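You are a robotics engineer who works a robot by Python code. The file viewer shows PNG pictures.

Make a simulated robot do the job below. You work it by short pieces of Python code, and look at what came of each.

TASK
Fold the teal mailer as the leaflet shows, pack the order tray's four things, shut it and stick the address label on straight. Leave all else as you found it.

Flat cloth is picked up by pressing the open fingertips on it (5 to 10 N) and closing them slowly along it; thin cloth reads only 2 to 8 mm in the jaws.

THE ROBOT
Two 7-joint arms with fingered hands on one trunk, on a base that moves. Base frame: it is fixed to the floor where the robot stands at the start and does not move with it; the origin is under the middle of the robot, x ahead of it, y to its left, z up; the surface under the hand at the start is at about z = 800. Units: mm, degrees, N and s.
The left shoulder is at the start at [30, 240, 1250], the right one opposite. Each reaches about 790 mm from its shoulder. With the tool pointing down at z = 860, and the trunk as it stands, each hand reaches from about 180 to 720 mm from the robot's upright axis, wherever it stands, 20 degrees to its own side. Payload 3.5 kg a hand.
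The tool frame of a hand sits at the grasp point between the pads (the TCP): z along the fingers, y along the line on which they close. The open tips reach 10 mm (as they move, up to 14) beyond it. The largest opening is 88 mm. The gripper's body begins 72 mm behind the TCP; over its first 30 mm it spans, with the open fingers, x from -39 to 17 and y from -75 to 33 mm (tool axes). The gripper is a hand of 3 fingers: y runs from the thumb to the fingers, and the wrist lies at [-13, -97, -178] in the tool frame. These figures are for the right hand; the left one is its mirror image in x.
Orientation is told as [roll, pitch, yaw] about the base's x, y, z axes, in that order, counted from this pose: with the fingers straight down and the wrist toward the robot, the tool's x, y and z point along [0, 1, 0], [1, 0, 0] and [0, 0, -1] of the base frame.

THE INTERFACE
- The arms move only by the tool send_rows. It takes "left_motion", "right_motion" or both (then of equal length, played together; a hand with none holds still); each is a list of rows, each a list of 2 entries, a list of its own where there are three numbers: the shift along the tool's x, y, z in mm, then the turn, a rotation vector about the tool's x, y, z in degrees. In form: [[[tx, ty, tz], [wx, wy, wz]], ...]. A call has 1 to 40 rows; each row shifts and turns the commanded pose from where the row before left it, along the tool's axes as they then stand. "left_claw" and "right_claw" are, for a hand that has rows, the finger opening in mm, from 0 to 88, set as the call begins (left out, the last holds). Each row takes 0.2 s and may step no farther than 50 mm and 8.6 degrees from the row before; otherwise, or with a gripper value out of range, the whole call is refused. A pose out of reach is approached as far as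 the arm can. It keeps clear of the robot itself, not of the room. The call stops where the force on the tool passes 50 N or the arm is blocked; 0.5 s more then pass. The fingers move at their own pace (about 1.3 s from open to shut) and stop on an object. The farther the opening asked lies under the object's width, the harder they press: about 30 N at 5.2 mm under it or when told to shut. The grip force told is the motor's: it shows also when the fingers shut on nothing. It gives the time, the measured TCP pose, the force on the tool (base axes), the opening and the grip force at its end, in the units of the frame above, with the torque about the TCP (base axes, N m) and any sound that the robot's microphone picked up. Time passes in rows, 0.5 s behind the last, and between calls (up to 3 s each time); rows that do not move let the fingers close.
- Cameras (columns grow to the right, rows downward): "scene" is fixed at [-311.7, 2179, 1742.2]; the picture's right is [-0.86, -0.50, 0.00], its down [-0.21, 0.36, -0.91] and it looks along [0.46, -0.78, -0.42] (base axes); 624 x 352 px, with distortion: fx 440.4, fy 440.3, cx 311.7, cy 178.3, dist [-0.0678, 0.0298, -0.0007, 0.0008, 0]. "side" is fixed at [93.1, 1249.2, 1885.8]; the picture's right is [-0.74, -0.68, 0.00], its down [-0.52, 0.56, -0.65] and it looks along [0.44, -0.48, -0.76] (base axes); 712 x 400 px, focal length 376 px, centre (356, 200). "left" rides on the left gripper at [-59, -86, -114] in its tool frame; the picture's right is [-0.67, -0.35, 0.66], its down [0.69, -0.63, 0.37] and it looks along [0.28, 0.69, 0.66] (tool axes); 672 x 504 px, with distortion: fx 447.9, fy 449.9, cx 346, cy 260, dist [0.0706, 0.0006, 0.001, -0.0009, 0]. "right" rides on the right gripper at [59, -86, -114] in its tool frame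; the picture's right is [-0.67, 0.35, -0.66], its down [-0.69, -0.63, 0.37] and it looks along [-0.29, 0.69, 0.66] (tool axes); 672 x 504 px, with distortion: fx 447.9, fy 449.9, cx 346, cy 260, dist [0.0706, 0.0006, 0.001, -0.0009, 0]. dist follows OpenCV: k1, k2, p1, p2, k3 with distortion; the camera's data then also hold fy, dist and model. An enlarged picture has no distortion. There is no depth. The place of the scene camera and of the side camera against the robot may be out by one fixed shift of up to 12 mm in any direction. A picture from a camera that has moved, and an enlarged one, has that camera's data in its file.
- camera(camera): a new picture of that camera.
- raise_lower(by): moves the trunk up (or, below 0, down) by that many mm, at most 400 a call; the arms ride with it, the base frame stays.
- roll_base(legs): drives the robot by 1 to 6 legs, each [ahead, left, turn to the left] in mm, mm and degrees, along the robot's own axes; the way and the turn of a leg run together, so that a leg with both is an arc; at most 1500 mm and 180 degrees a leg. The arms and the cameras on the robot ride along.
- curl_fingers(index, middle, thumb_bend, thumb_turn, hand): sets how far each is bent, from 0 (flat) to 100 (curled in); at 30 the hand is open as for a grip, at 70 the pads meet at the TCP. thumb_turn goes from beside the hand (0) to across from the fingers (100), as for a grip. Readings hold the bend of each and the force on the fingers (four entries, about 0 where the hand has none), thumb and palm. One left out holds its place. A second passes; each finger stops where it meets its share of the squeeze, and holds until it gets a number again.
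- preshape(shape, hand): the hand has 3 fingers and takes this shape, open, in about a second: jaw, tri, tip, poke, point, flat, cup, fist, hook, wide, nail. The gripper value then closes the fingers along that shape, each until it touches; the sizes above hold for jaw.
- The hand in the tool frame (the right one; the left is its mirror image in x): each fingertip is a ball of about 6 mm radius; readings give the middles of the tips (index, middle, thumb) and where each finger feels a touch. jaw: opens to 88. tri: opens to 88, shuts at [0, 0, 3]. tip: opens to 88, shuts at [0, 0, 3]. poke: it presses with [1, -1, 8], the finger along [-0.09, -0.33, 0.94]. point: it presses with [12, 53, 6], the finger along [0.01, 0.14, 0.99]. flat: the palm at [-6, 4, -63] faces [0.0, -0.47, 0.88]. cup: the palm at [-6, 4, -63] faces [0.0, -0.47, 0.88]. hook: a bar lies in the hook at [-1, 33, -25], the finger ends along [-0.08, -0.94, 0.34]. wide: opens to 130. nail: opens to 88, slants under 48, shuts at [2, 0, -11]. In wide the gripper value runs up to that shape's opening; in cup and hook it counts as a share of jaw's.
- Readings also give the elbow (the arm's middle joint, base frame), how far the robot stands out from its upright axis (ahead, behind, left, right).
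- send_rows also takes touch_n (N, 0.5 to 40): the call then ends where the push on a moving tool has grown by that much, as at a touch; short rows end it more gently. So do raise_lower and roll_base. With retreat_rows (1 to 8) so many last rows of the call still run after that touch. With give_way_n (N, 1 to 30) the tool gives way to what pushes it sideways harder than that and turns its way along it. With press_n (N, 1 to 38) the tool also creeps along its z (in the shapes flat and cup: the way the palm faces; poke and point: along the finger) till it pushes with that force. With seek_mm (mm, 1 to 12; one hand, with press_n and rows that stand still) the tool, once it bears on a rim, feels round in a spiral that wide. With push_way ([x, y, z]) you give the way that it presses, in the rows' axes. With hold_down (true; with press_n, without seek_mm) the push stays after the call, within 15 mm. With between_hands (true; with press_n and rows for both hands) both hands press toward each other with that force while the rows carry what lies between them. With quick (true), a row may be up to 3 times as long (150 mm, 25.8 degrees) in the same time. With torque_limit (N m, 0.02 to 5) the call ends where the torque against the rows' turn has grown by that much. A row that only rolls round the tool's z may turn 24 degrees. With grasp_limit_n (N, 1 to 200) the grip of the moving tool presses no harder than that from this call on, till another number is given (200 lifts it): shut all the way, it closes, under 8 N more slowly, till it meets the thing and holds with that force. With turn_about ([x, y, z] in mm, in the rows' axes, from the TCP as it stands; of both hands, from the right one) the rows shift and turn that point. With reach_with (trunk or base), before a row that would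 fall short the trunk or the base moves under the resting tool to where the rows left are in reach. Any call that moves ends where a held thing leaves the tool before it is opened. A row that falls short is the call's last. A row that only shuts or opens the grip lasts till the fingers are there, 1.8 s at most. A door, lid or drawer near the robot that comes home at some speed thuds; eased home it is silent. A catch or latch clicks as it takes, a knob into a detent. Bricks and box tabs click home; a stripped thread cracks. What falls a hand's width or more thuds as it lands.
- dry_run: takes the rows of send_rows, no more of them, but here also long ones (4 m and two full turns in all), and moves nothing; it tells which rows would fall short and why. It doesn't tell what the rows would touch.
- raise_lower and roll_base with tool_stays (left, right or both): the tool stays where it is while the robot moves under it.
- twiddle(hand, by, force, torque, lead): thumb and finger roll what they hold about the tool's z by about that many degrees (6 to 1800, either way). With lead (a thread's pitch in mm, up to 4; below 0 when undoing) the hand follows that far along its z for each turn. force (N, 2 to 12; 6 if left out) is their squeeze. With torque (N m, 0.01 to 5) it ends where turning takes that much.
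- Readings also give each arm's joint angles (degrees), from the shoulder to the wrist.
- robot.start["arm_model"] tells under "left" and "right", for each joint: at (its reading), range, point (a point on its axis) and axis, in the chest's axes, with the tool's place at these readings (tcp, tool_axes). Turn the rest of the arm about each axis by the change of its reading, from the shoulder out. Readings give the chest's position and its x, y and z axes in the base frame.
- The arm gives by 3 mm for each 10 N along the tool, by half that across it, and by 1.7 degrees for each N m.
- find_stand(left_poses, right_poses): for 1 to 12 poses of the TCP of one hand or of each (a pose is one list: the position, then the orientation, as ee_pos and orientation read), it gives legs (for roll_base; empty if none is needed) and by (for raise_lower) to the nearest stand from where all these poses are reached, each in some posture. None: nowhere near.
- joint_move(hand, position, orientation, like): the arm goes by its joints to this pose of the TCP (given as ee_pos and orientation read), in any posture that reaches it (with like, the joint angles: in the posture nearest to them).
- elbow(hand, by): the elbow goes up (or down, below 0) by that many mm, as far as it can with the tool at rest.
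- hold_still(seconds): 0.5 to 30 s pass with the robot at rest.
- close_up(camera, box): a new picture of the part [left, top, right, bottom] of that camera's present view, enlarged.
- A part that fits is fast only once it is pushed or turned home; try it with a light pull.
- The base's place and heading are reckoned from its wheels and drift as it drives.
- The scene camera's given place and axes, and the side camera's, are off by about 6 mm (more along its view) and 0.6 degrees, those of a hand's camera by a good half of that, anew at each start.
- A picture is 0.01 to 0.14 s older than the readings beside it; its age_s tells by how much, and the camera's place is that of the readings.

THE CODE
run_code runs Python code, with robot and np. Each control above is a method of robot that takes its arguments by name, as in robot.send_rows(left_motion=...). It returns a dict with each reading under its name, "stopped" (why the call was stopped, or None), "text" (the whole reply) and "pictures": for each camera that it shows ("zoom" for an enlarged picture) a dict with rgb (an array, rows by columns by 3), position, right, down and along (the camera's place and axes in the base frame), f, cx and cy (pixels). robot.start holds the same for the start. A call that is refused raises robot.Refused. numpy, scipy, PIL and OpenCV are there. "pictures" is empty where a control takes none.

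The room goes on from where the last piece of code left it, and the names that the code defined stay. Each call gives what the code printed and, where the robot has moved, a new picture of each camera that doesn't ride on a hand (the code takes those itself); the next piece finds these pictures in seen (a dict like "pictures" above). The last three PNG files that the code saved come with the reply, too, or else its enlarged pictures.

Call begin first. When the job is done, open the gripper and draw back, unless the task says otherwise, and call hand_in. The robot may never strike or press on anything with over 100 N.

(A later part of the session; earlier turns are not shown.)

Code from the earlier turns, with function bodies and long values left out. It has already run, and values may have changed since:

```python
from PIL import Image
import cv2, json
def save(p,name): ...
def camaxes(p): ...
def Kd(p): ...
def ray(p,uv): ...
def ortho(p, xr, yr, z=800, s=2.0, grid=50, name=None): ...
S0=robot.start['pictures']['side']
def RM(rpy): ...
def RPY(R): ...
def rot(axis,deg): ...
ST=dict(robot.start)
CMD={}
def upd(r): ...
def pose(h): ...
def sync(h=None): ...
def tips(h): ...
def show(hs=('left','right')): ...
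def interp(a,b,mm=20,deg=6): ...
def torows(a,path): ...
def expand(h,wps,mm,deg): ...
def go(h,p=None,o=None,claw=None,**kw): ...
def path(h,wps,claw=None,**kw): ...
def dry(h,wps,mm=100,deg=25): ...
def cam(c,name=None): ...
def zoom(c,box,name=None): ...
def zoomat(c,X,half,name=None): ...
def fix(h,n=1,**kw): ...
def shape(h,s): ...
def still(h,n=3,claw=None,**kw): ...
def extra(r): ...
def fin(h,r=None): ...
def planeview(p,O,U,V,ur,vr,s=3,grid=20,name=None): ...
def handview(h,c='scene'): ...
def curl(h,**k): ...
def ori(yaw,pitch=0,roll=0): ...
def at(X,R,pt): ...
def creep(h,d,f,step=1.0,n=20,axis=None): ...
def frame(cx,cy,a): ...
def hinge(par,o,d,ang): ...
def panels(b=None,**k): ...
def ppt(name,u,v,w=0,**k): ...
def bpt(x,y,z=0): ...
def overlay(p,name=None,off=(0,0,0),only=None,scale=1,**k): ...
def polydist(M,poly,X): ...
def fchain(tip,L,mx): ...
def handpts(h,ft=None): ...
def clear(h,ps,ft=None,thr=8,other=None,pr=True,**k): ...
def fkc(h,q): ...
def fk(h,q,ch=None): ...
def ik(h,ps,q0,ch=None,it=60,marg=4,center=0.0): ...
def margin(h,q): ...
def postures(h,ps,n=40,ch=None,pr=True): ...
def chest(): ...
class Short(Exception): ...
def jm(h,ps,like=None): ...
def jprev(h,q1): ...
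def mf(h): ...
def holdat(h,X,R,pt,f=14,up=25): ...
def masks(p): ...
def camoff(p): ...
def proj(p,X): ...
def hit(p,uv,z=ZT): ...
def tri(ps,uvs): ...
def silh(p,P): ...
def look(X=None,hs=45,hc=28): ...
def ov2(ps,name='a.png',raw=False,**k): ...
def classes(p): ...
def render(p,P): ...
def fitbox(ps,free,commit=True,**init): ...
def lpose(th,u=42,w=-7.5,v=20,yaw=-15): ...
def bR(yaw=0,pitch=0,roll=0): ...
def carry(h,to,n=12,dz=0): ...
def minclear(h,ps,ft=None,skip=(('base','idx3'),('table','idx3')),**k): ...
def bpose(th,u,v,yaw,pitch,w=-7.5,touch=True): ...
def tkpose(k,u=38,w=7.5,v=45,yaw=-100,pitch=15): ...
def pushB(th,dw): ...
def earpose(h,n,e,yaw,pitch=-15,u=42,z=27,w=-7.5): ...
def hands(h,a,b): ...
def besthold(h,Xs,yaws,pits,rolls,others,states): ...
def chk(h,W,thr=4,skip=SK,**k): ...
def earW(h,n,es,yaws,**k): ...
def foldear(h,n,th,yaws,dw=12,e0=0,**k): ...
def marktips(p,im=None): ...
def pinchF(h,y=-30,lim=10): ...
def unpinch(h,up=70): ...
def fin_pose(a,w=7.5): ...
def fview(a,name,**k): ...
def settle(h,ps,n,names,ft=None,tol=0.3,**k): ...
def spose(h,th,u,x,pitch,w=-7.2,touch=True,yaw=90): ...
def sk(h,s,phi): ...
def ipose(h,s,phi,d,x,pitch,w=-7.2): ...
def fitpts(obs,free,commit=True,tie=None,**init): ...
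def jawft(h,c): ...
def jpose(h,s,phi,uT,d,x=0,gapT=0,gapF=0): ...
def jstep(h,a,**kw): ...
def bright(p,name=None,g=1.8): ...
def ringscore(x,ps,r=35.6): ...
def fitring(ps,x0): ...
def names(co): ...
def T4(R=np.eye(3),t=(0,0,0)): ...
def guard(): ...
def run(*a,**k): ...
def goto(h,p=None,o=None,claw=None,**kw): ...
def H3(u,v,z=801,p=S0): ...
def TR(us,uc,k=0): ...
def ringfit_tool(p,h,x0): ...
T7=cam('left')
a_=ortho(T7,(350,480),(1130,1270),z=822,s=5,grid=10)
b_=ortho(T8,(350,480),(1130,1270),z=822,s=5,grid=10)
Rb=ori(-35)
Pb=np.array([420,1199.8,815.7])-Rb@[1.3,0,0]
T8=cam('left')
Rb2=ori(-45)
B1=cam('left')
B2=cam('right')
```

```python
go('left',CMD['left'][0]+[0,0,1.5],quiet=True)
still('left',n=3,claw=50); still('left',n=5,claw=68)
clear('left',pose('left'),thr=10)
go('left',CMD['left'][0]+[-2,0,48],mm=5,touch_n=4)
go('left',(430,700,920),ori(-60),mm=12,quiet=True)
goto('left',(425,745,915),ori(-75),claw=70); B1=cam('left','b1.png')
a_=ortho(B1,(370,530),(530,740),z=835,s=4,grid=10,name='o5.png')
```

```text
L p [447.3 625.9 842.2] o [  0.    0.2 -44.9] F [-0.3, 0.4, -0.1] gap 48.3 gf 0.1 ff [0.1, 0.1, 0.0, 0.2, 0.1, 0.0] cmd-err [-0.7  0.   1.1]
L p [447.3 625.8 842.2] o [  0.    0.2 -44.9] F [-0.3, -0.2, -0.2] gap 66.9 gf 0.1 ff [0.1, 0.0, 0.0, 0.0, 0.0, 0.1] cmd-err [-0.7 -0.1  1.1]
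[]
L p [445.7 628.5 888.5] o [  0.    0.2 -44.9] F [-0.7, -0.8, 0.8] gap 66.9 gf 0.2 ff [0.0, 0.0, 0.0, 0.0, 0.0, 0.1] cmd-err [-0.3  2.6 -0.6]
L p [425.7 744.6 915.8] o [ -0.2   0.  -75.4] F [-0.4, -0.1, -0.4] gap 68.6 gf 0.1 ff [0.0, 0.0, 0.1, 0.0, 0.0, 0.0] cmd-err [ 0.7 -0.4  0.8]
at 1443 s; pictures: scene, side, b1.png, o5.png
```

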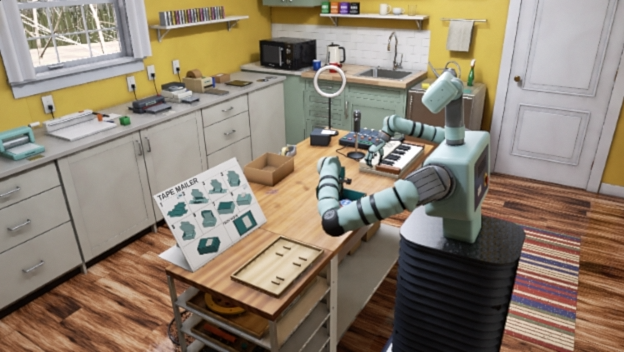

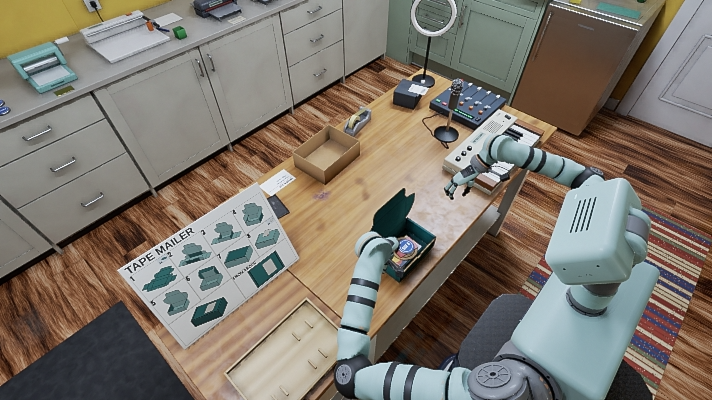

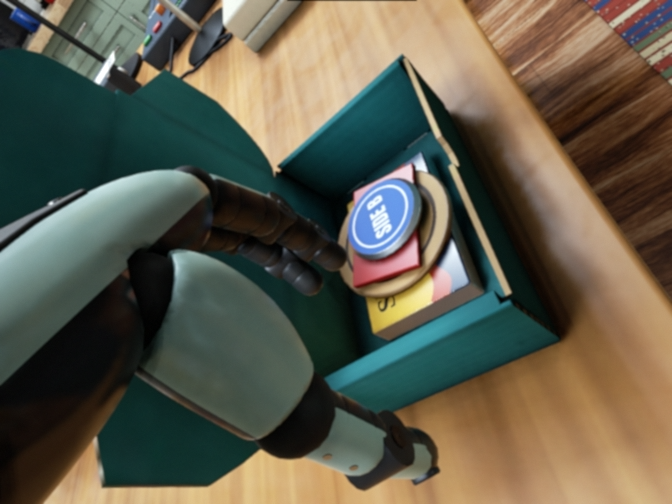

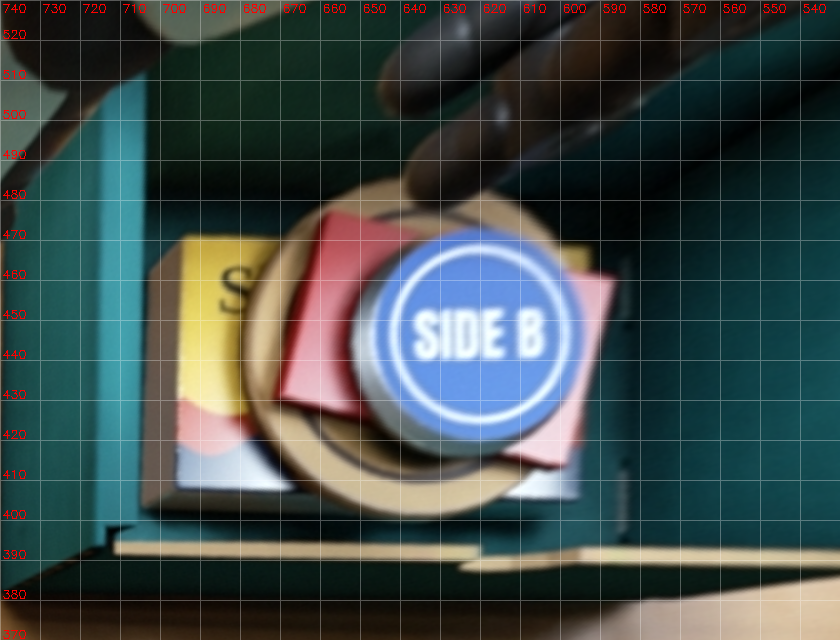

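```python
go('left',(420,900,940),ori(-40),mm=20,quiet=True)
run(left=[((430,1000,950),ori(-20))],right=[((400,440,960),ori(20))])
print(ST['left_joint angles'],ST['right_joint angles'])
r=upd(robot.roll_base(legs=[[-130,0,0],[0,395,0.6]])); extra(r); sync(); show(); print(ST['robot x, y, heading'])
```

```text
L p [ 433.3 1000.1  951.8] o [  0.    0.3 -20.1] F [0.5, -0.4, 0.2] gap 68.7 gf 0.1 ff [0.0, 0.0, 0.1, 0.0, 0.0, 0.1] cmd-err [3.3 0.1 1.8]
R p [400.9 440.5 960.1] o [ 0.1 -0.2 20.1] F [0.0, 0.2, -0.1] gap 29.9 gf 0.0 ff [0.0, 0.1, 0.0, 0.0, 0.1, 0.0] cmd-err [0.9 0.5 0.1]
[35.6, 73.7, -22.4, 120.8, 86.3, -80.1, 52.2] [29.0, 73.8, -14.4, 126.0, 88.3, -83.0, 52.5]
L p [ 302.2 1400.9  952.3] o [  0.    0.3 -19.7] F [0.3, -1.1, -0.1] gap 68.7 gf 0.0 ff [0.0, 0.0, 0.0, 0.1, 0.0, 0.0] cmd-err [0. 0. 0.]
R p [275.8 842.1 958.6] o [ 0.2 -0.3 20.6] F [-0.6, -0.8, -0.5] gap 29.9 gf 0.0 ff [0.1, 0.1, 0.0, 0.0, 0.0, 0.0] cmd-err [0. 0. 0.]
[-178.2, 1121.9, 0.3]
at 1451 s; pictures: scene, side
```

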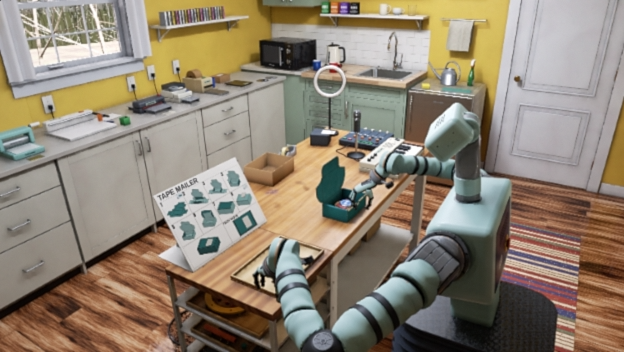

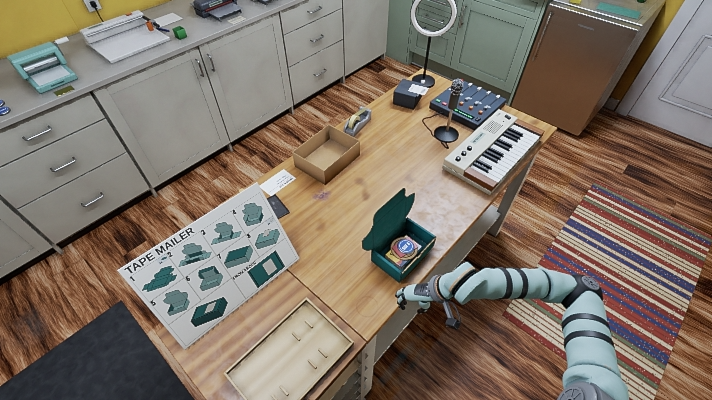

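```python
sBL=np.array([711,1304,801.]); sBR=np.array([694,884,801.])
def hookpose(h,BL,BR,s=90,inb=14,back=13,a=35,c=60):
    e=(BL-BR)/np.linalg.norm(BL-BR); fw=np.array([e[1],-e[0],0]); u=0.503*fw+np.array([0,0,0.864]); nn=0.864*fw-np.array([0,0,0.503])
    inw=e if h=='right' else -e; E=(BR if h=='right' else BL)+s*u
    a=np.radians(a); z=np.cos(a)*nn+np.sin(a)*inw; y=np.sin(a)*nn-np.cos(a)*inw; x=np.cross(y,z); R=np.stack([x,y,z],1)
    tip=E+inb*inw+back*nn
    return (tip-R@np.array([0,c/2+6,3]),R)
for h in('left','right'):
    P_,R_=hookpose(h,sBL,sBR); print(h,np.round(P_),np.round(RPY(R_)),'wrist',np.round(P_+R_@[13 if h=='left' else -13,-97,-178]))
    postures(h,(P_-[200,0,0],R_),n=20)
    print(ST[h+'_joint angles'])
```

```text
left [ 746. 1261.  884.] [-65.  17.  57.] wrist [ 566. 1291.  974.]
[ 46.   3.   2.  69.   7. -56. 118.] margin 26 elbow [  89. 1343.  922.]
[  98.   34. -125.   70.   30.  -40. -135.] margin 22 elbow [ 188. 1410. 1165.]
[ 53.  26. -35.  69.  20. -56. 153.] margin 19 elbow [ 119. 1436.  968.]
[ 51. -14.  31.  69.  -3. -51.  91.] margin 9 elbow [  83. 1265.  936.]
[  53.  -16.   35.   69.  150.   50. -118.] margin 7 elbow [  83. 1256.  941.]
[ 47.   9.  -7.  69. 160.  56. -83.] margin 4 elbow [  94. 1368.  926.]
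[  76.   40.  -85.   70.   30.  -49. -168.] margin 4 elbow [ 164. 1463. 1083.]
[105. -17. 143.  69.  -4. -30.  -8.] margin 4 elbow [ 144. 1192. 1127.]
[35.7, 73.6, -22.5, 120.7, 86.5, -80.1, 52.0]
right [732. 924. 884.] [ 65.  17. -61.] wrist [551. 909. 974.]
[ 42.   6.   3.  76.   9. -60. 120.] margin 29 elbow [ 74. 876. 906.]
[  97.   43. -123.   77.   29.  -45. -134.] margin 24 elbow [ 176.  788. 1167.]
[ 47.  30. -30.  76.  20. -61. 153.] margin 19 elbow [ 97. 777. 954.]
[  43.   -1.   14.   76.  154.   58. -102.] margin 10 elbow [ 72. 911. 906.]
[ 50. -15.  37.  77.  -2. -54.  87.] margin 8 elbow [ 76. 976. 927.]
[  50.  -16.   39.   77.  150.   53. -123.] margin 7 elbow [ 77. 981. 930.]
[104. -16. 140.  77.  -1. -35.  -5.] margin 7 elbow [ 147. 1044. 1125.]
[ 42.  14.  -7.  76. 160.  61. -82.] margin 4 elbow [ 79. 841. 913.]
[  71.   48.  -80.   77.   29.  -54. -168.] margin 4 elbow [ 143.  738. 1074.]
[29.0, 73.8, -14.4, 126.1, 88.3, -83.0, 52.6]
at 1451 s; pictures: none, as the robot has not moved
```

```python
HL=hookpose('left',sBL,sBR,inb=-14); HR=hookpose('right',sBL,sBR,inb=-14)
dd=np.array([-290,0,30.])
dry('left',[(HL[0]+dd,HL[1])]); dry('right',[(HR[0]+dd,HR[1])])
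run(left=[(HL[0]+dd,HL[1])],right=[(HR[0]+dd,HR[1])],lc=60,rc=60,mm=15,deg=5)
print(ST['left_joint angles'],ST['right_joint angles'],ST['left_elbow'],ST['right_elbow'])
r=upd(robot.roll_base(legs=[[195,0,0]],touch_n=5)); extra(r); sync(); show(); print(ST['robot x, y, heading'])
K1=cam('left'); K2=cam('right'); ov2([K1,K2],'k12.png',raw=True)
```

```text
dry: every row is in reach
left fingertips at the last pose, as now bent (base frame): [[483.0, 1321.0, 904.0], [476.0, 1321.0, 892.0], [437.0, 1256.0, 924.0]]
dry: every row is in reach
right fingertips at the last pose, as now bent (base frame): [[457.0, 881.0, 912.0], [449.0, 881.0, 899.0], [433.0, 916.0, 920.0]]
L p [ 456.7 1290.1  913.5] o [-64.6  16.9  56.6] F [0.8, 0.6, -0.2] gap 60.6 gf 0.1 ff [0.1, 0.1, 0.1, 0.0, 0.1, 0.1] cmd-err [-0.3  1.3 -0.3]
R p [442.1 897.7 915.4] o [ 64.6  16.7 -61.1] F [-0.7, 0.2, -0.9] gap 58.9 gf 0.1 ff [0.0, 0.1, 0.1, 0.1, 0.0, 0.0] cmd-err [1.  1.4 1.6]
[32.2, 19.1, -14.0, 100.5, 20.1, -74.5, 138.6] [27.1, 19.3, -6.3, 105.4, 21.6, -76.4, 134.7] [35.2, 1437.2, 897.5] [8.5, 801.7, 889.8]
L p [ 652.  1293.9  913.3] o [-64.6  16.7  56.8] F [-0.3, 1.1, 0.1] gap 60.6 gf 0.1 ff [0.1, 0.1, 0.0, 0.0, 0.0, 0.0] cmd-err [0. 0. 0.]
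R p [636.5 902.  915.3] o [ 64.4  16.7 -60.9] F [-0.9, 0.1, -0.1] gap 58.9 gf 0.0 ff [0.0, 0.0, 0.0, 0.0, 0.0, 0.0] cmd-err [0. 0. 0.]
[12.9, 1122.7, -0.1]
at 1460 s; pictures: scene, side, k12.png
```

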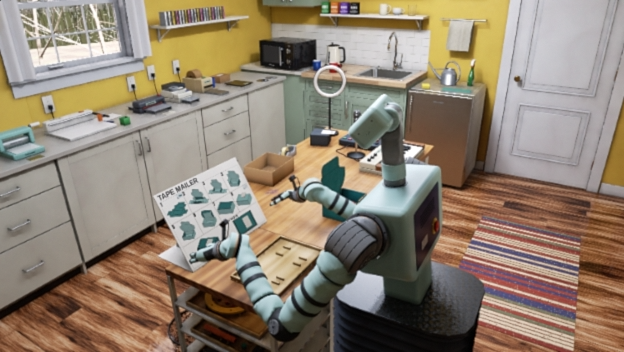

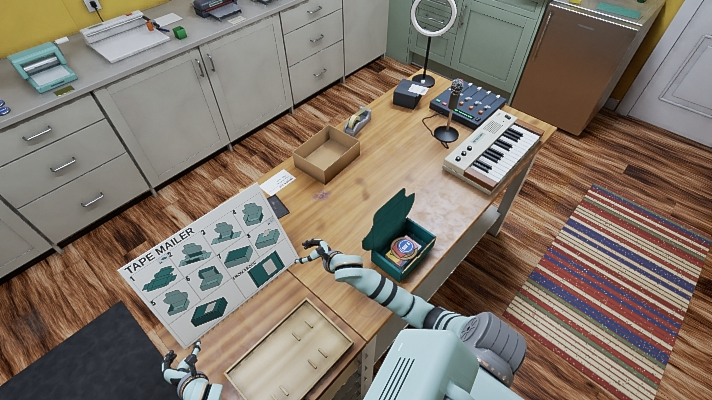

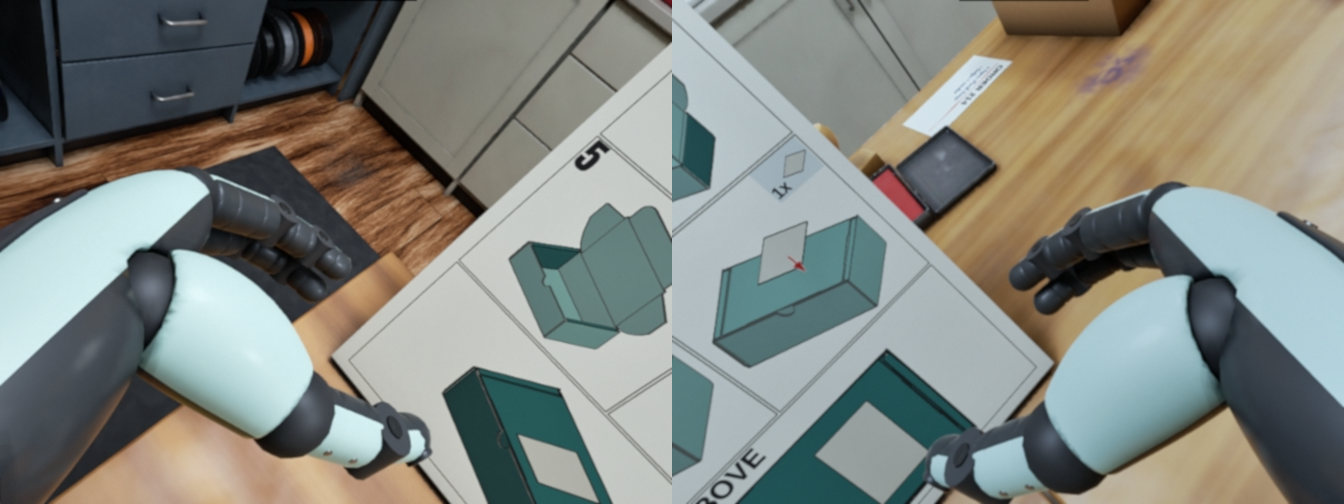

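```python
bl=hit(K1,(331,357),804)[0]; br=hit(K2,(384,361),804)[0]; print(np.round(bl,1),np.round(br,1),np.linalg.norm(bl-br))
print('tray corners: earlier frame far-left rim',)
sBL=np.array([bl[0]-2,bl[1]-3,801]); sBR=np.array([br[0]-1,br[1]+1,801])
HL=hookpose('left',sBL,sBR,inb=-16,back=-25); HR=hookpose('right',sBL,sBR,inb=-16,back=-25)
run(left=[HL],right=[HR],mm=8,touch_n=2)
if not ST['stopped']:
    HL=hookpose('left',sBL,sBR,inb=-16,back=14); HR=hookpose('right',sBL,sBR,inb=-16,back=14)
    run(left=[HL],right=[HR],mm=3,touch_n=1.5)
K1=cam('left'); K2=cam('right'); ov2([K1,K2],'k12.png',raw=True)
zs=zoomat('scene',(740,1300,860),30); zd=zoomat('side',(740,890,860),45); ov2([zs,zd],'zs.png',raw=True)
```

```text
[ 711.5 1302.3  804. ] [684.9 881.6 804. ] 421.4789016992319
tray corners: earlier frame far-left rim
L p [ 711.7 1287.5  902. ] o [-64.5  16.9  55.2] F [-0.3, -0.2, 0.1] gap 60.6 gf 0.2 ff [0.1, 0.1, 0.0, 0.0, 0.1, 0.0] cmd-err [-0.8  0.2 -1. ]
R p [688.2 892.9 904.5] o [ 64.3  16.9 -62.2] F [-0.9, -0.2, -1.3] gap 58.9 gf 0.0 ff [0.0, 0.1, 0.0, 0.1, 0.0, 0.1] cmd-err [-0.1 -1.3  1.5]
L p [ 745.9 1284.4  882.2] o [-64.5  16.9  55.2] F [-0.3, 0.5, -0.4] gap 60.6 gf 0.1 ff [0.0, 0.0, 0.0, 0.0, 0.0, 0.1] cmd-err [-0.3 -0.8 -1.1]
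R p [722.2 891.3 884.8] o [ 64.3  16.9 -62.2] F [-0.3, 0.3, -0.8] gap 58.9 gf 0.0 ff [0.0, 0.0, 0.0, 0.0, 0.0, 0.1] cmd-err [ 0.3 -0.8  1.5]
at 1466 s; pictures: scene, side, k12.png, zs.png
```

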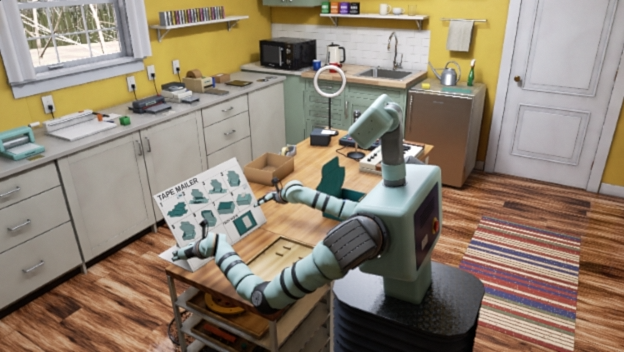

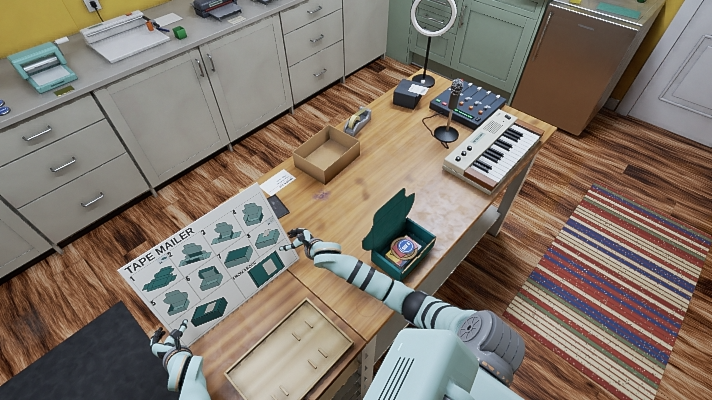

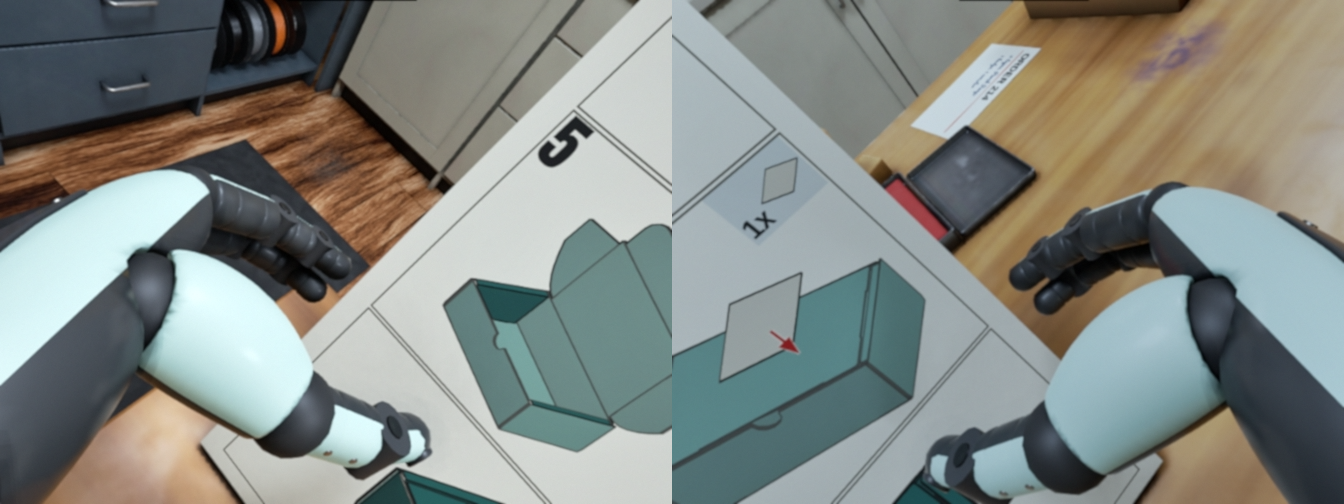

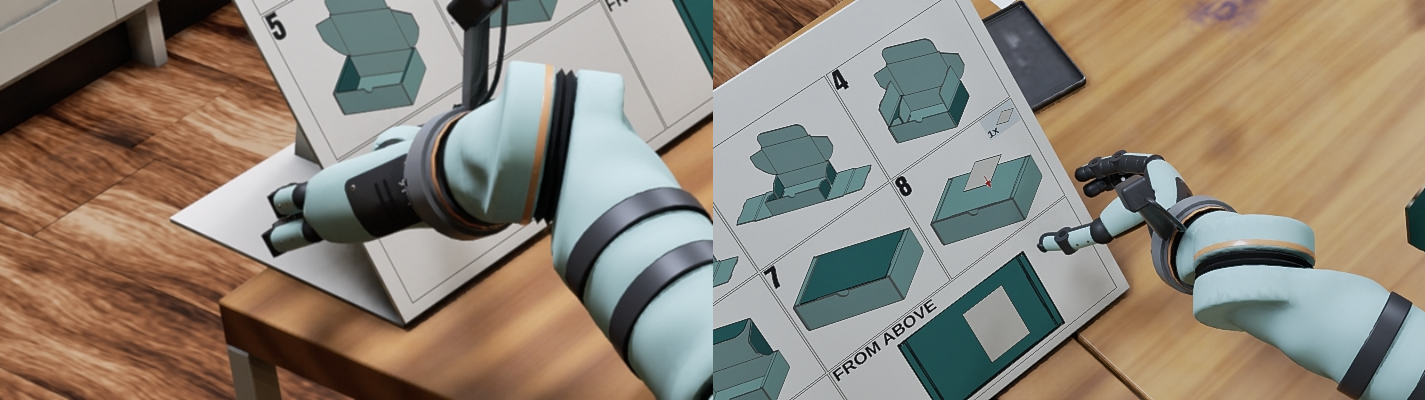

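```python
HL=hookpose('left',sBL,sBR,inb=16,back=14); HR=hookpose('right',sBL,sBR,inb=18,back=14)
run(left=[HL],right=[HR],mm=2.5,touch_n=1.5)
K1=cam('left'); K2=cam('right'); ov2([K1,K2],'k12.png',raw=True)
zs=zoomat('scene',(740,1300,860),30); zd=zoomat('side',(740,890,860),45); ov2([zs,zd],'zs.png',raw=True)
```

```text
L p [ 743.5 1263.   880.4] o [-64.5  16.9  55.2] F [-1.3, -0.3, -0.1] gap 60.3 gf 0.0 ff [0.5, 0.0, 0.0, 0.1, 0.0, 0.1] cmd-err [0. 0. 0.]
R p [723.3 911.3 884.7] o [ 64.3  17.  -62.2] F [0.5, 0.1, -0.3] gap 58.7 gf 0.0 ff [0.9, 0.1, 0.0, 0.1, 0.1, 0.0] cmd-err [0. 0. 0.]
STOPPED stopped in row 11 (left hand): the force on the tool changed by as much as was asked; the commanded pose now lies on the row's line, as far along as the tool got
at 1469 s; pictures: scene, side, k12.png, zs.png
```

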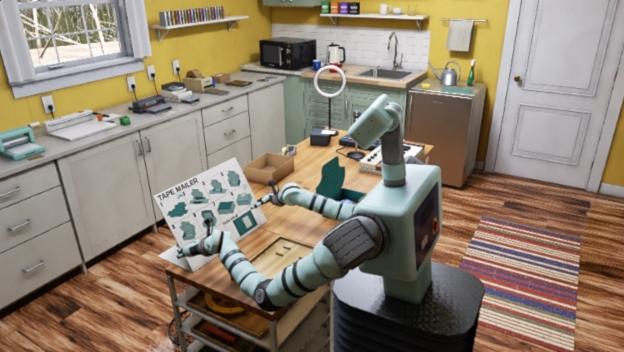

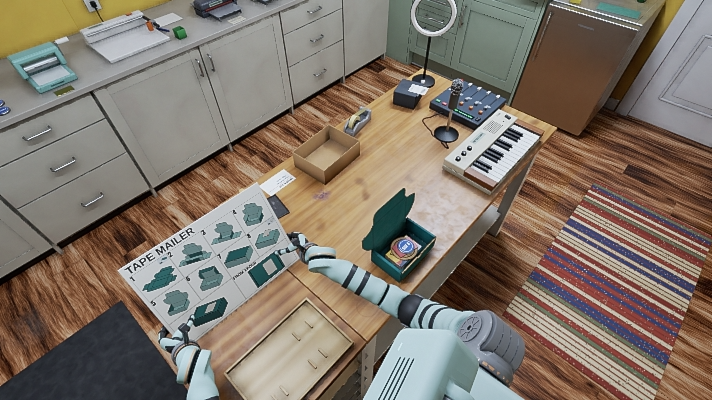

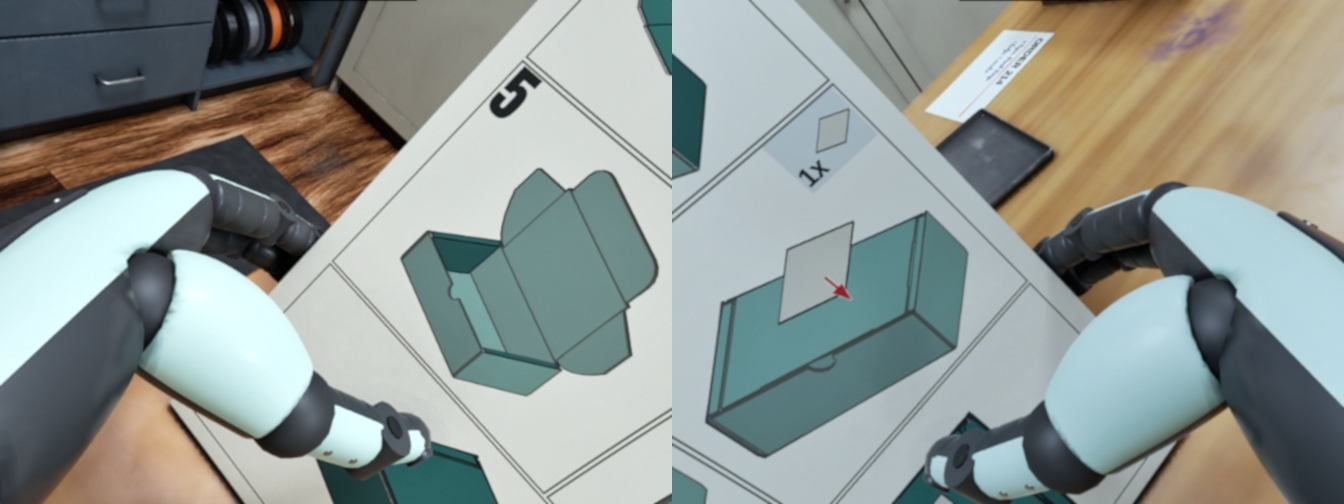

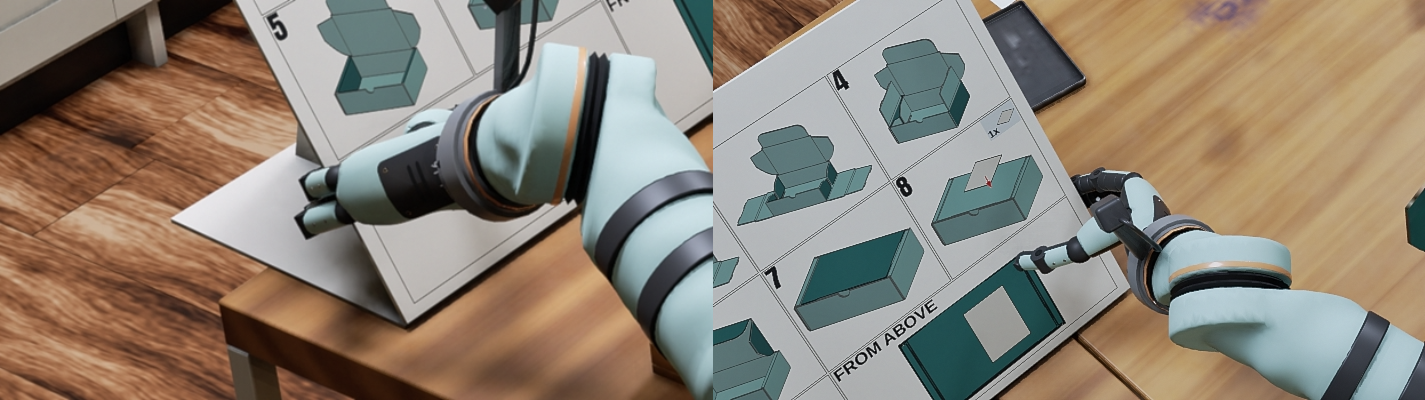

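```python
HL=hookpose('left',sBL,sBR,inb=4,back=21); HR=hookpose('right',sBL,sBR,inb=3,back=21)
run(left=[HL],right=[HR],mm=2.5,touch_n=2.5)
HL=hookpose('left',sBL,sBR,inb=15,back=21); HR=hookpose('right',sBL,sBR,inb=15,back=21)
run(left=[HL],right=[HR],mm=2,touch_n=2.5)
run(left=[(None,None)]*3,right=[(None,None)]*3); print(mf('left'),mf('right'))
K1=cam('left'); K2=cam('right'); ov2([K1,K2],'k12.png',raw=True)
```

```text
L p [ 750.4 1264.6  881.2] o [-64.7  16.9  55.1] F [-0.7, 0.0, 0.1] gap 60.4 gf 0.0 ff [0.1, 0.1, 0.0, 0.0, 0.0, 0.1] cmd-err [-0.6 -0.3  1.4]
R p [731.1 910.9 879.8] o [ 64.7  16.4 -62.2] F [0.0, -0.2, -0.8] gap 58.7 gf 0.0 ff [0.0, 0.0, 0.0, 0.0, 0.0, 0.1] cmd-err [ 2.   0.2 -0. ]
L p [ 750.9 1257.4  881.7] o [-64.5  16.9  55.2] F [0.8, 0.4, 0.2] gap 60.6 gf 0.0 ff [1.7, 0.0, 0.0, 0.1, 0.1, 0.0] cmd-err [0. 0. 0.]
R p [730.4 919.5 880.2] o [ 64.8  16.4 -62.2] F [0.8, -1.0, -0.2] gap 59.2 gf 0.1 ff [2.1, 0.1, 0.0, 0.1, 0.0, 0.1] cmd-err [0. 0. 0.]
STOPPED stopped in row 6 (right hand): the force on the tool changed by as much as was asked; the commanded pose now lies on the row's line, as far along as the tool got
L p [ 750.9 1257.7  881.7] o [-64.6  17.   55.2] F [0.9, 2.4, -0.5] gap 60.9 gf 0.1 ff [2.1, 0.0, 0.0, 0.0, 0.0, 0.0] cmd-err [0.  0.3 0. ]
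R p [730.3 919.4 880.2] o [ 64.8  16.4 -62.2] F [-0.2, -1.5, -0.2] gap 58.4 gf 0.1 ff [1.9, 0.0, 0.0, 0.0, 0.0, 0.1] cmd-err [-0.1 -0.1  0. ]
[ 0.53  1.76 -0.5 ] [-0.33 -1.74 -0.46]
at 1473 s; pictures: scene, side, k12.png
```

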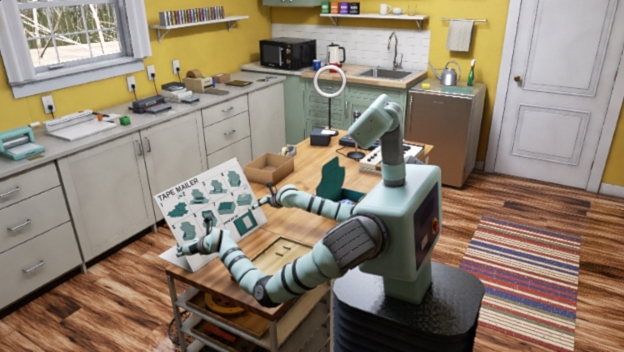

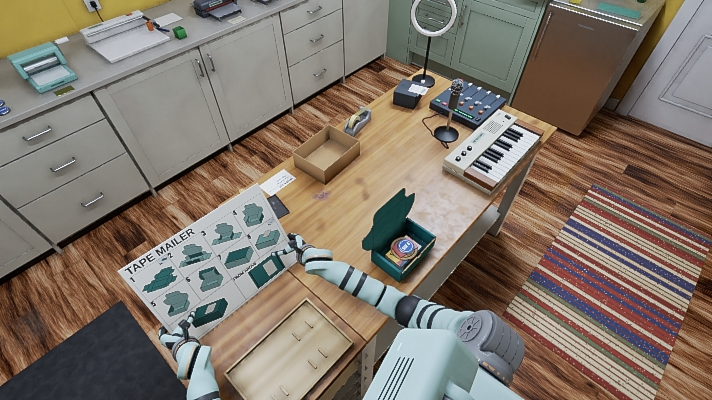

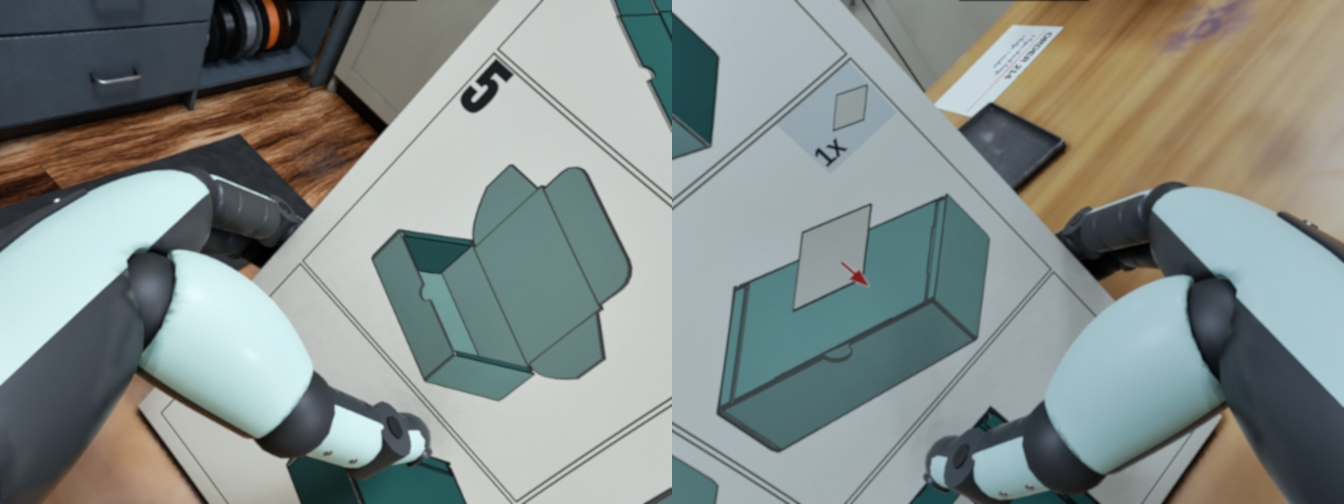

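```python
sync()
pL0,RL0=CMD['left']; pR0,RR0=CMD['right']
dL=np.array([-99,28,0.]); dR=np.array([-80,28,0.])
Qs=lambda t: rot([0,0,1],2.6*t)
run(left=[(pL0+dL*0.5,Qs(.5)@RL0)],right=[(pR0+dR*0.5,Qs(.5)@RR0)],mm=2.5,touch_n=8)
run(left=[(None,None)]*3,right=[(None,None)]*3); print(mf('left'),mf('right'))
zs=zoom('scene',[130,140,340,310],'zs.png')
```

```text
L p [ 703.4 1270.2  881.5] o [-64.6  16.9  56.6] F [0.6, 0.4, -0.4] gap 60.9 gf 0.1 ff [0.7, 0.0, 0.0, 0.0, 0.0, 0.0] cmd-err [ 2.  -1.5 -0.2]
R p [691.  934.4 879.4] o [ 64.7  16.5 -61.2] F [-0.4, -0.8, 0.2] gap 57.4 gf 0.1 ff [0.1, 0.0, 0.0, 0.0, 0.0, 0.1] cmd-err [ 0.7  1.  -0.8]
L p [ 703.5 1270.1  881.6] o [-64.6  17.   56.6] F [0.8, 0.5, -0.6] gap 60.9 gf 0.1 ff [0.7, 0.1, 0.1, 0.1, 0.1, 0.0] cmd-err [ 2.1 -1.6 -0.1]
R p [691.1 934.3 879.4] o [ 64.7  16.5 -61.3] F [-0.2, 0.7, -0.6] gap 57.6 gf 0.0 ff [0.0, 0.0, 0.0, 0.1, 0.0, 0.0] cmd-err [ 0.8  0.9 -0.8]
[ 0.21  0.46 -0.72] [-0.06  0.01  0.11]
at 1478 s; pictures: scene, side, zs.png
```

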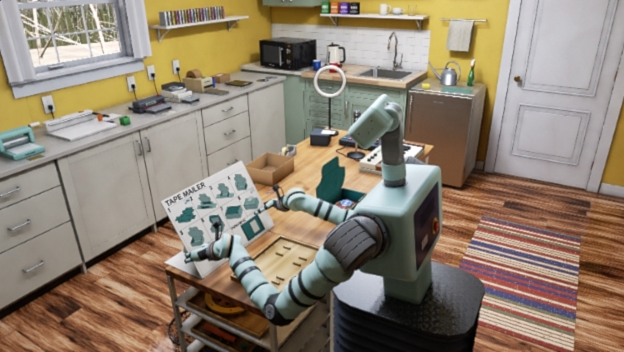

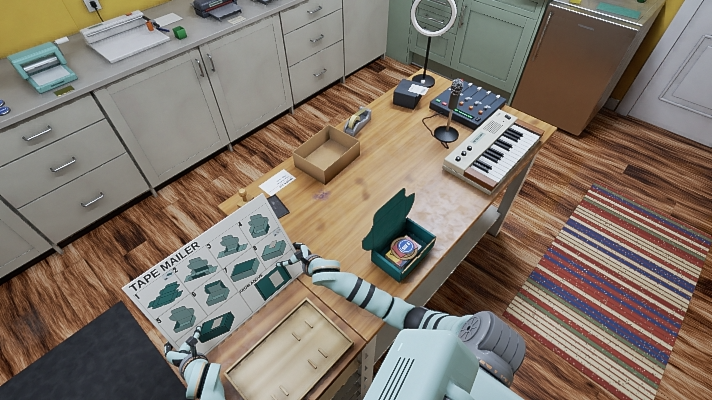

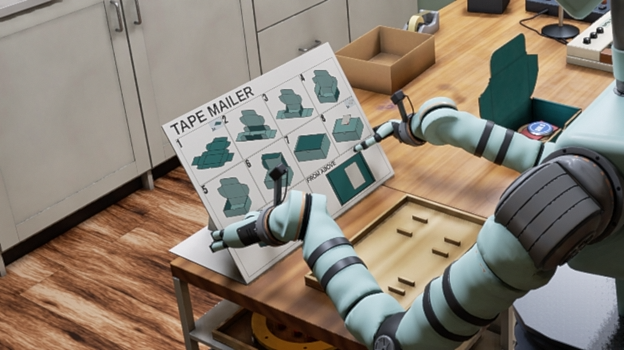

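```python
run(left=[(pL0+dL,Qs(1)@RL0)],right=[(pR0+dR+[0,2,0],Qs(1)@RR0)],mm=2.5,touch_n=8)
def cmpside(name='cmp.png'):
    sd=cam('side')
    A_=np.asarray(S0['rgb']).astype(np.uint8)[170:400,90:340]; B_=np.asarray(sd['rgb']).astype(np.uint8)[170:400,90:340]
    Image.fromarray(cv2.resize(np.hstack([A_,B_]),None,fx=3,fy=3,interpolation=cv2.INTER_CUBIC)).save(name)
cmpside()
```

```text
L p [ 652.8 1285.   883.1] o [-64.6  17.1  58. ] F [-0.4, 1.2, -1.4] gap 61.0 gf 0.1 ff [1.5, 0.0, 0.1, 0.0, 0.0, 0.0] cmd-err [ 0.9 -0.7  1.4]
R p [651.7 950.1 879.7] o [ 64.7  16.8 -59.8] F [1.4, -1.8, -0.1] gap 60.1 gf 0.1 ff [1.7, 0.0, 0.0, 0.0, 0.0, 0.1] cmd-err [ 1.4  0.7 -0.5]
at 1483 s; pictures: scene, side, cmp.png
```

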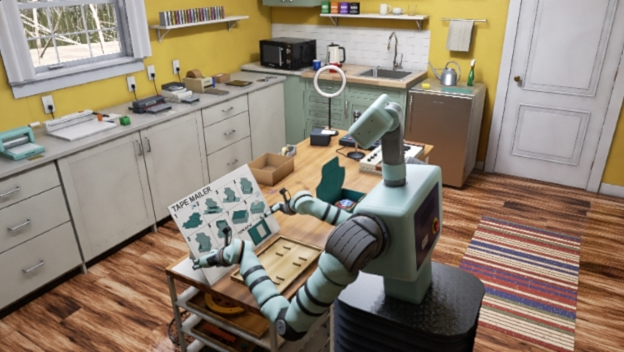

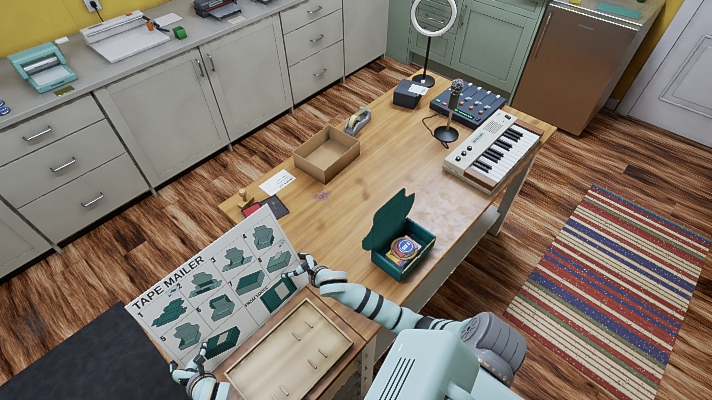

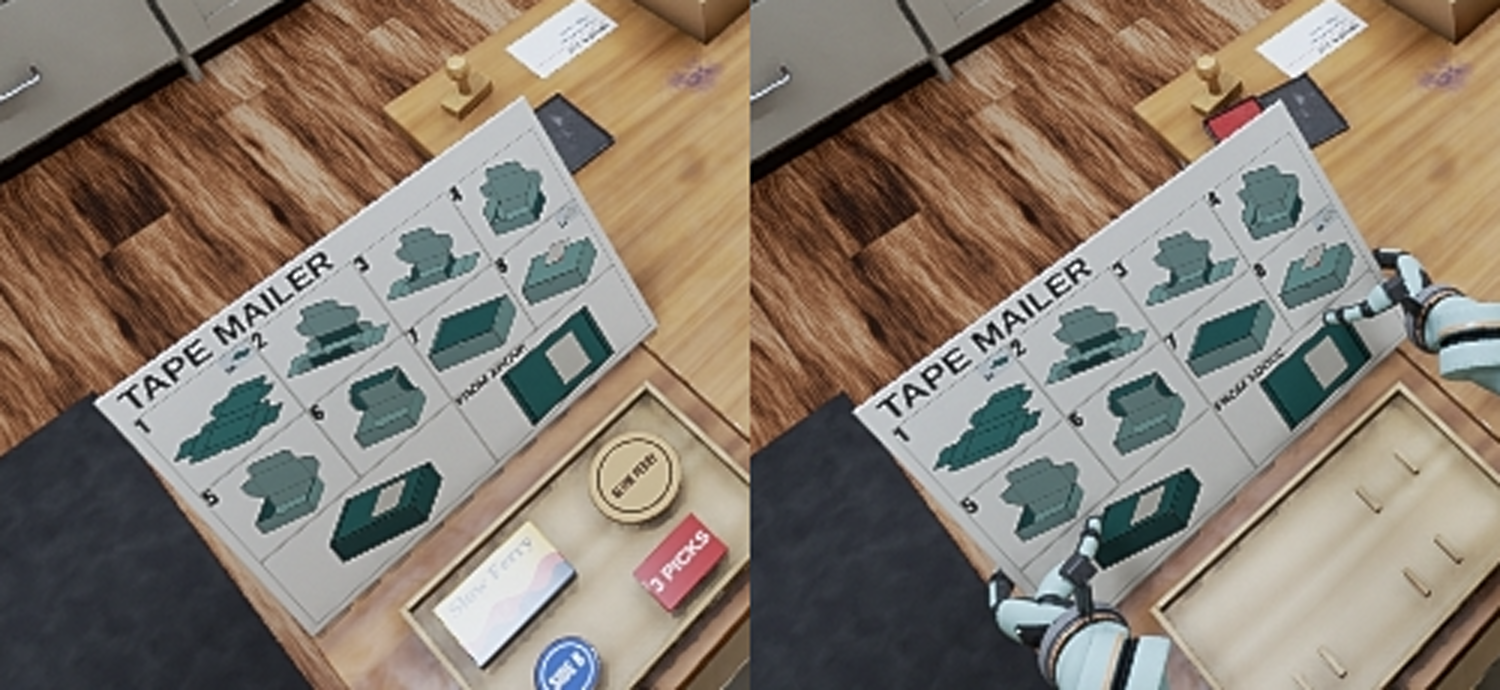

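```python
sync()
pL1,RL1=CMD['left']; pR1,RR1=CMD['right']
run(left=[(pL1+[2,12,0],RL1),(pL1+[2,36,0],RL1)],right=[(pR1+[2,-12,0],RR1),(pR1+[2,-36,0],RR1)],mm=3,touch_n=3)
run(left=[(pL1+[-90,36,45],RL1)],right=[(pR1+[-90,-36,45],RR1)],mm=8,touch_n=3)
cmpside()
for nm,h,P_,o_ in [('ink','right',[930,850,812],[0,-60,0]),('ink2','right',[930,850,812],[0,-40,0]),('label','right',[930,-130,885],[0,-80,0]),('label2','right',[930,-130,885],[0,-45,0]),('label3','right',[930,-130,885],[0,0,0])]:
    r=robot.find_stand(**{h+'_poses':[P_+o_]}); print(nm,r['text'])
```

```text
L p [ 655.4 1320.2  881.6] o [-64.4  17.   58. ] F [0.6, 0.0, 0.7] gap 60.3 gf 0.1 ff [0.1, 0.1, 0.1, 0.0, 0.0, 0.0] cmd-err [ 0.6 -0.8 -1.5]
R p [652.5 913.  879.8] o [ 64.6  16.7 -59.8] F [0.4, 0.0, 0.5] gap 58.0 gf 0.0 ff [0.1, 0.1, 0.1, 0.0, 0.0, 0.0] cmd-err [-1.2 -1.1  0.1]
L p [ 561.7 1322.1  926.6] o [-64.5  17.   58. ] F [0.0, 0.3, 0.5] gap 60.3 gf 0.0 ff [0.0, 0.0, 0.0, 0.0, 0.0, 0.0] cmd-err [-1.1  1.1 -1.5]
R p [560.8 914.5 925. ] o [ 64.5  16.6 -59.9] F [0.1, 0.6, 0.8] gap 58.0 gf 0.0 ff [0.0, 0.0, 0.0, 0.0, 0.0, 0.1] cmd-err [-0.9  0.4  0.3]
ink legs: [[75.0, 0.0, 0.0]]
by: -200.0
ink2 legs: [[75.0, -225.0, 0.0], [0.0, 0.0, 15.0]]
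by: -200.0
label legs: [[75.0, -975.0, 0.0]]
by: -200.0
label2 legs: [[75.0, -975.0, 0.0]]
by: -200.0
label3 legs: [[75.0, -1200.0, 0.0], [0.0, 0.0, 90.0]]
by: 0.0
at 1490 s; pictures: scene, side, cmp.png
```

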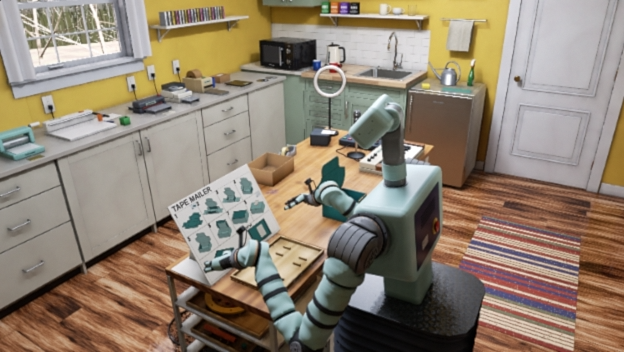

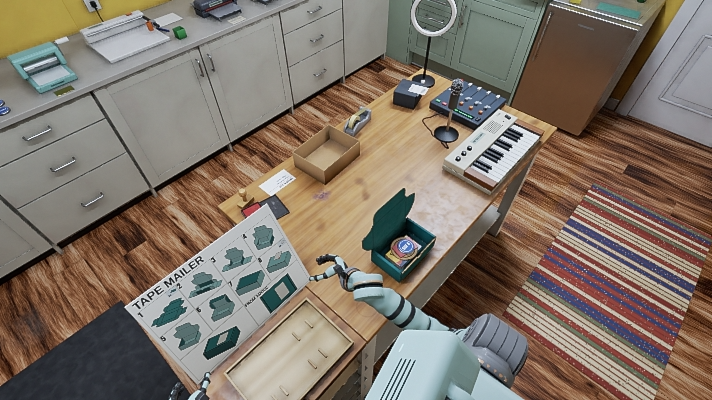

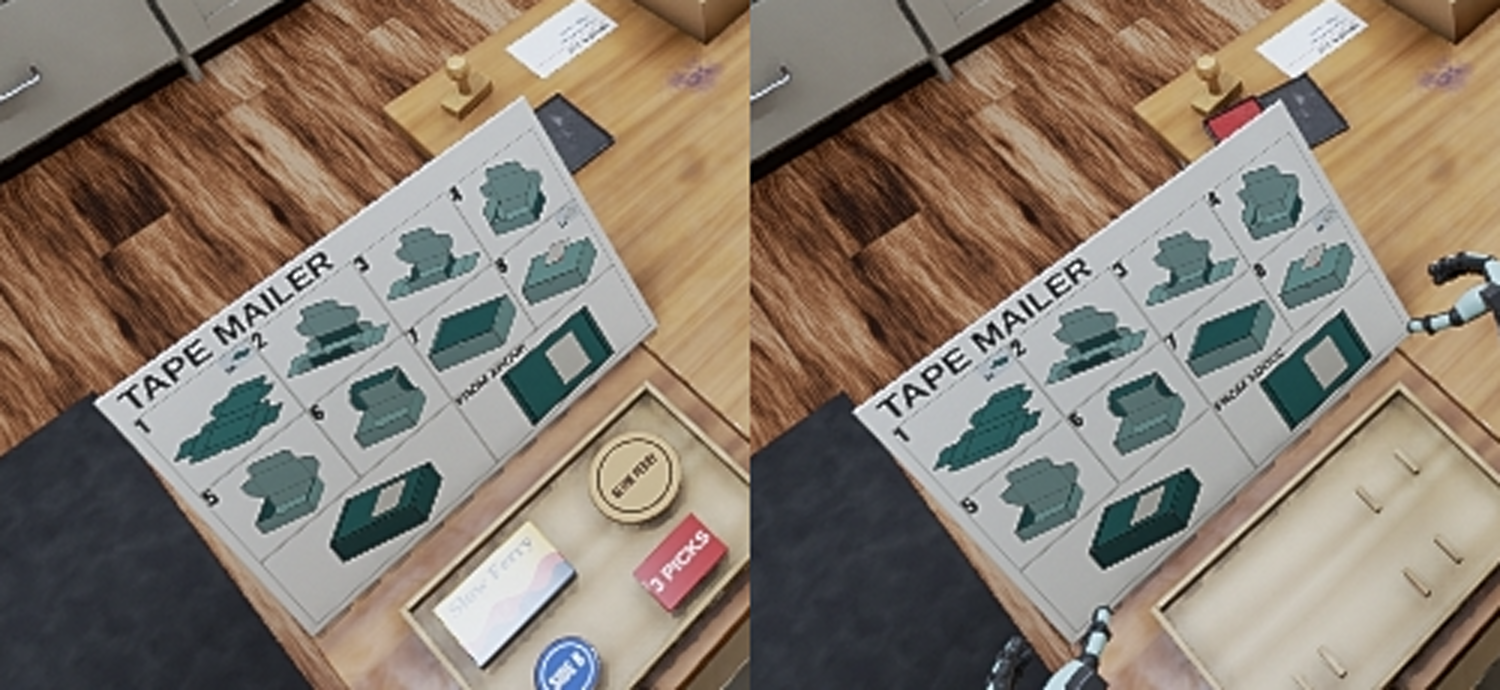

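```python
r=upd(robot.roll_base(legs=[[-145,0,0]])); extra(r); sync(); print(ST['robot x, y, heading'])
bx,by,bh=ST['robot x, y, heading']
WL=[((bx+500,by+230,980),ori(-10,-45))]; WR=[((bx+500,by-230,980),ori(10,-45))]
dry('left',WL); dry('right',WR)
run(left=WL,right=WR,mm=15,deg=5)
print(ST['left_joint angles'],ST['right_joint angles'],ST['left_elbow'],ST['right_elbow'])
shape('left','point'); shape('right','point'); print(np.round(tips('left'),1),np.round(tips('right'),1))
```

```text
[-134.0, 1124.3, 0.2]
dry: every row is in reach
left fingertips at the last pose, as now bent (base frame): [[392.0, 1344.0, 1001.0], [396.0, 1358.0, 1001.0], [343.0, 1358.0, 950.0]]
dry: every row is in reach
right fingertips at the last pose, as now bent (base frame): [[394.0, 904.0, 1002.0], [396.0, 890.0, 1002.0], [343.0, 890.0, 952.0]]
L p [ 368.4 1353.2  978.2] o [ -0.3 -44.8  -9.9] F [0.3, -0.2, -0.2] gap 60.3 gf 0.0 ff [0.0, 0.1, 0.0, 0.0, 0.0, 0.0] cmd-err [ 2.4 -1.1 -1.8]
R p [367.9 894.2 978.8] o [  0.2 -45.1  10. ] F [0.0, -0.2, 0.1] gap 58.0 gf 0.1 ff [0.1, 0.1, 0.0, 0.1, 0.0, 0.0] cmd-err [ 1.9 -0.1 -1.2]
[19.9, 65.8, -28.4, 135.3, 3.7, -58.2, 90.8] [17.3, 64.2, -24.9, 135.2, 4.7, -56.5, 87.2] [1.1, 1628.0, 1023.2] [-4.0, 624.1, 1014.4]
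[[ 403.4 1334.2 1016.1]
 [ 332.9 1367.2 1008.4]
 [ 368.7 1337.8 1012.9]] [[ 404.9  912.8 1021. ]
 [ 333.2  879.7 1007.6]
 [ 368.9  909.8 1015.1]]
at 1500 s; pictures: scene, side
```

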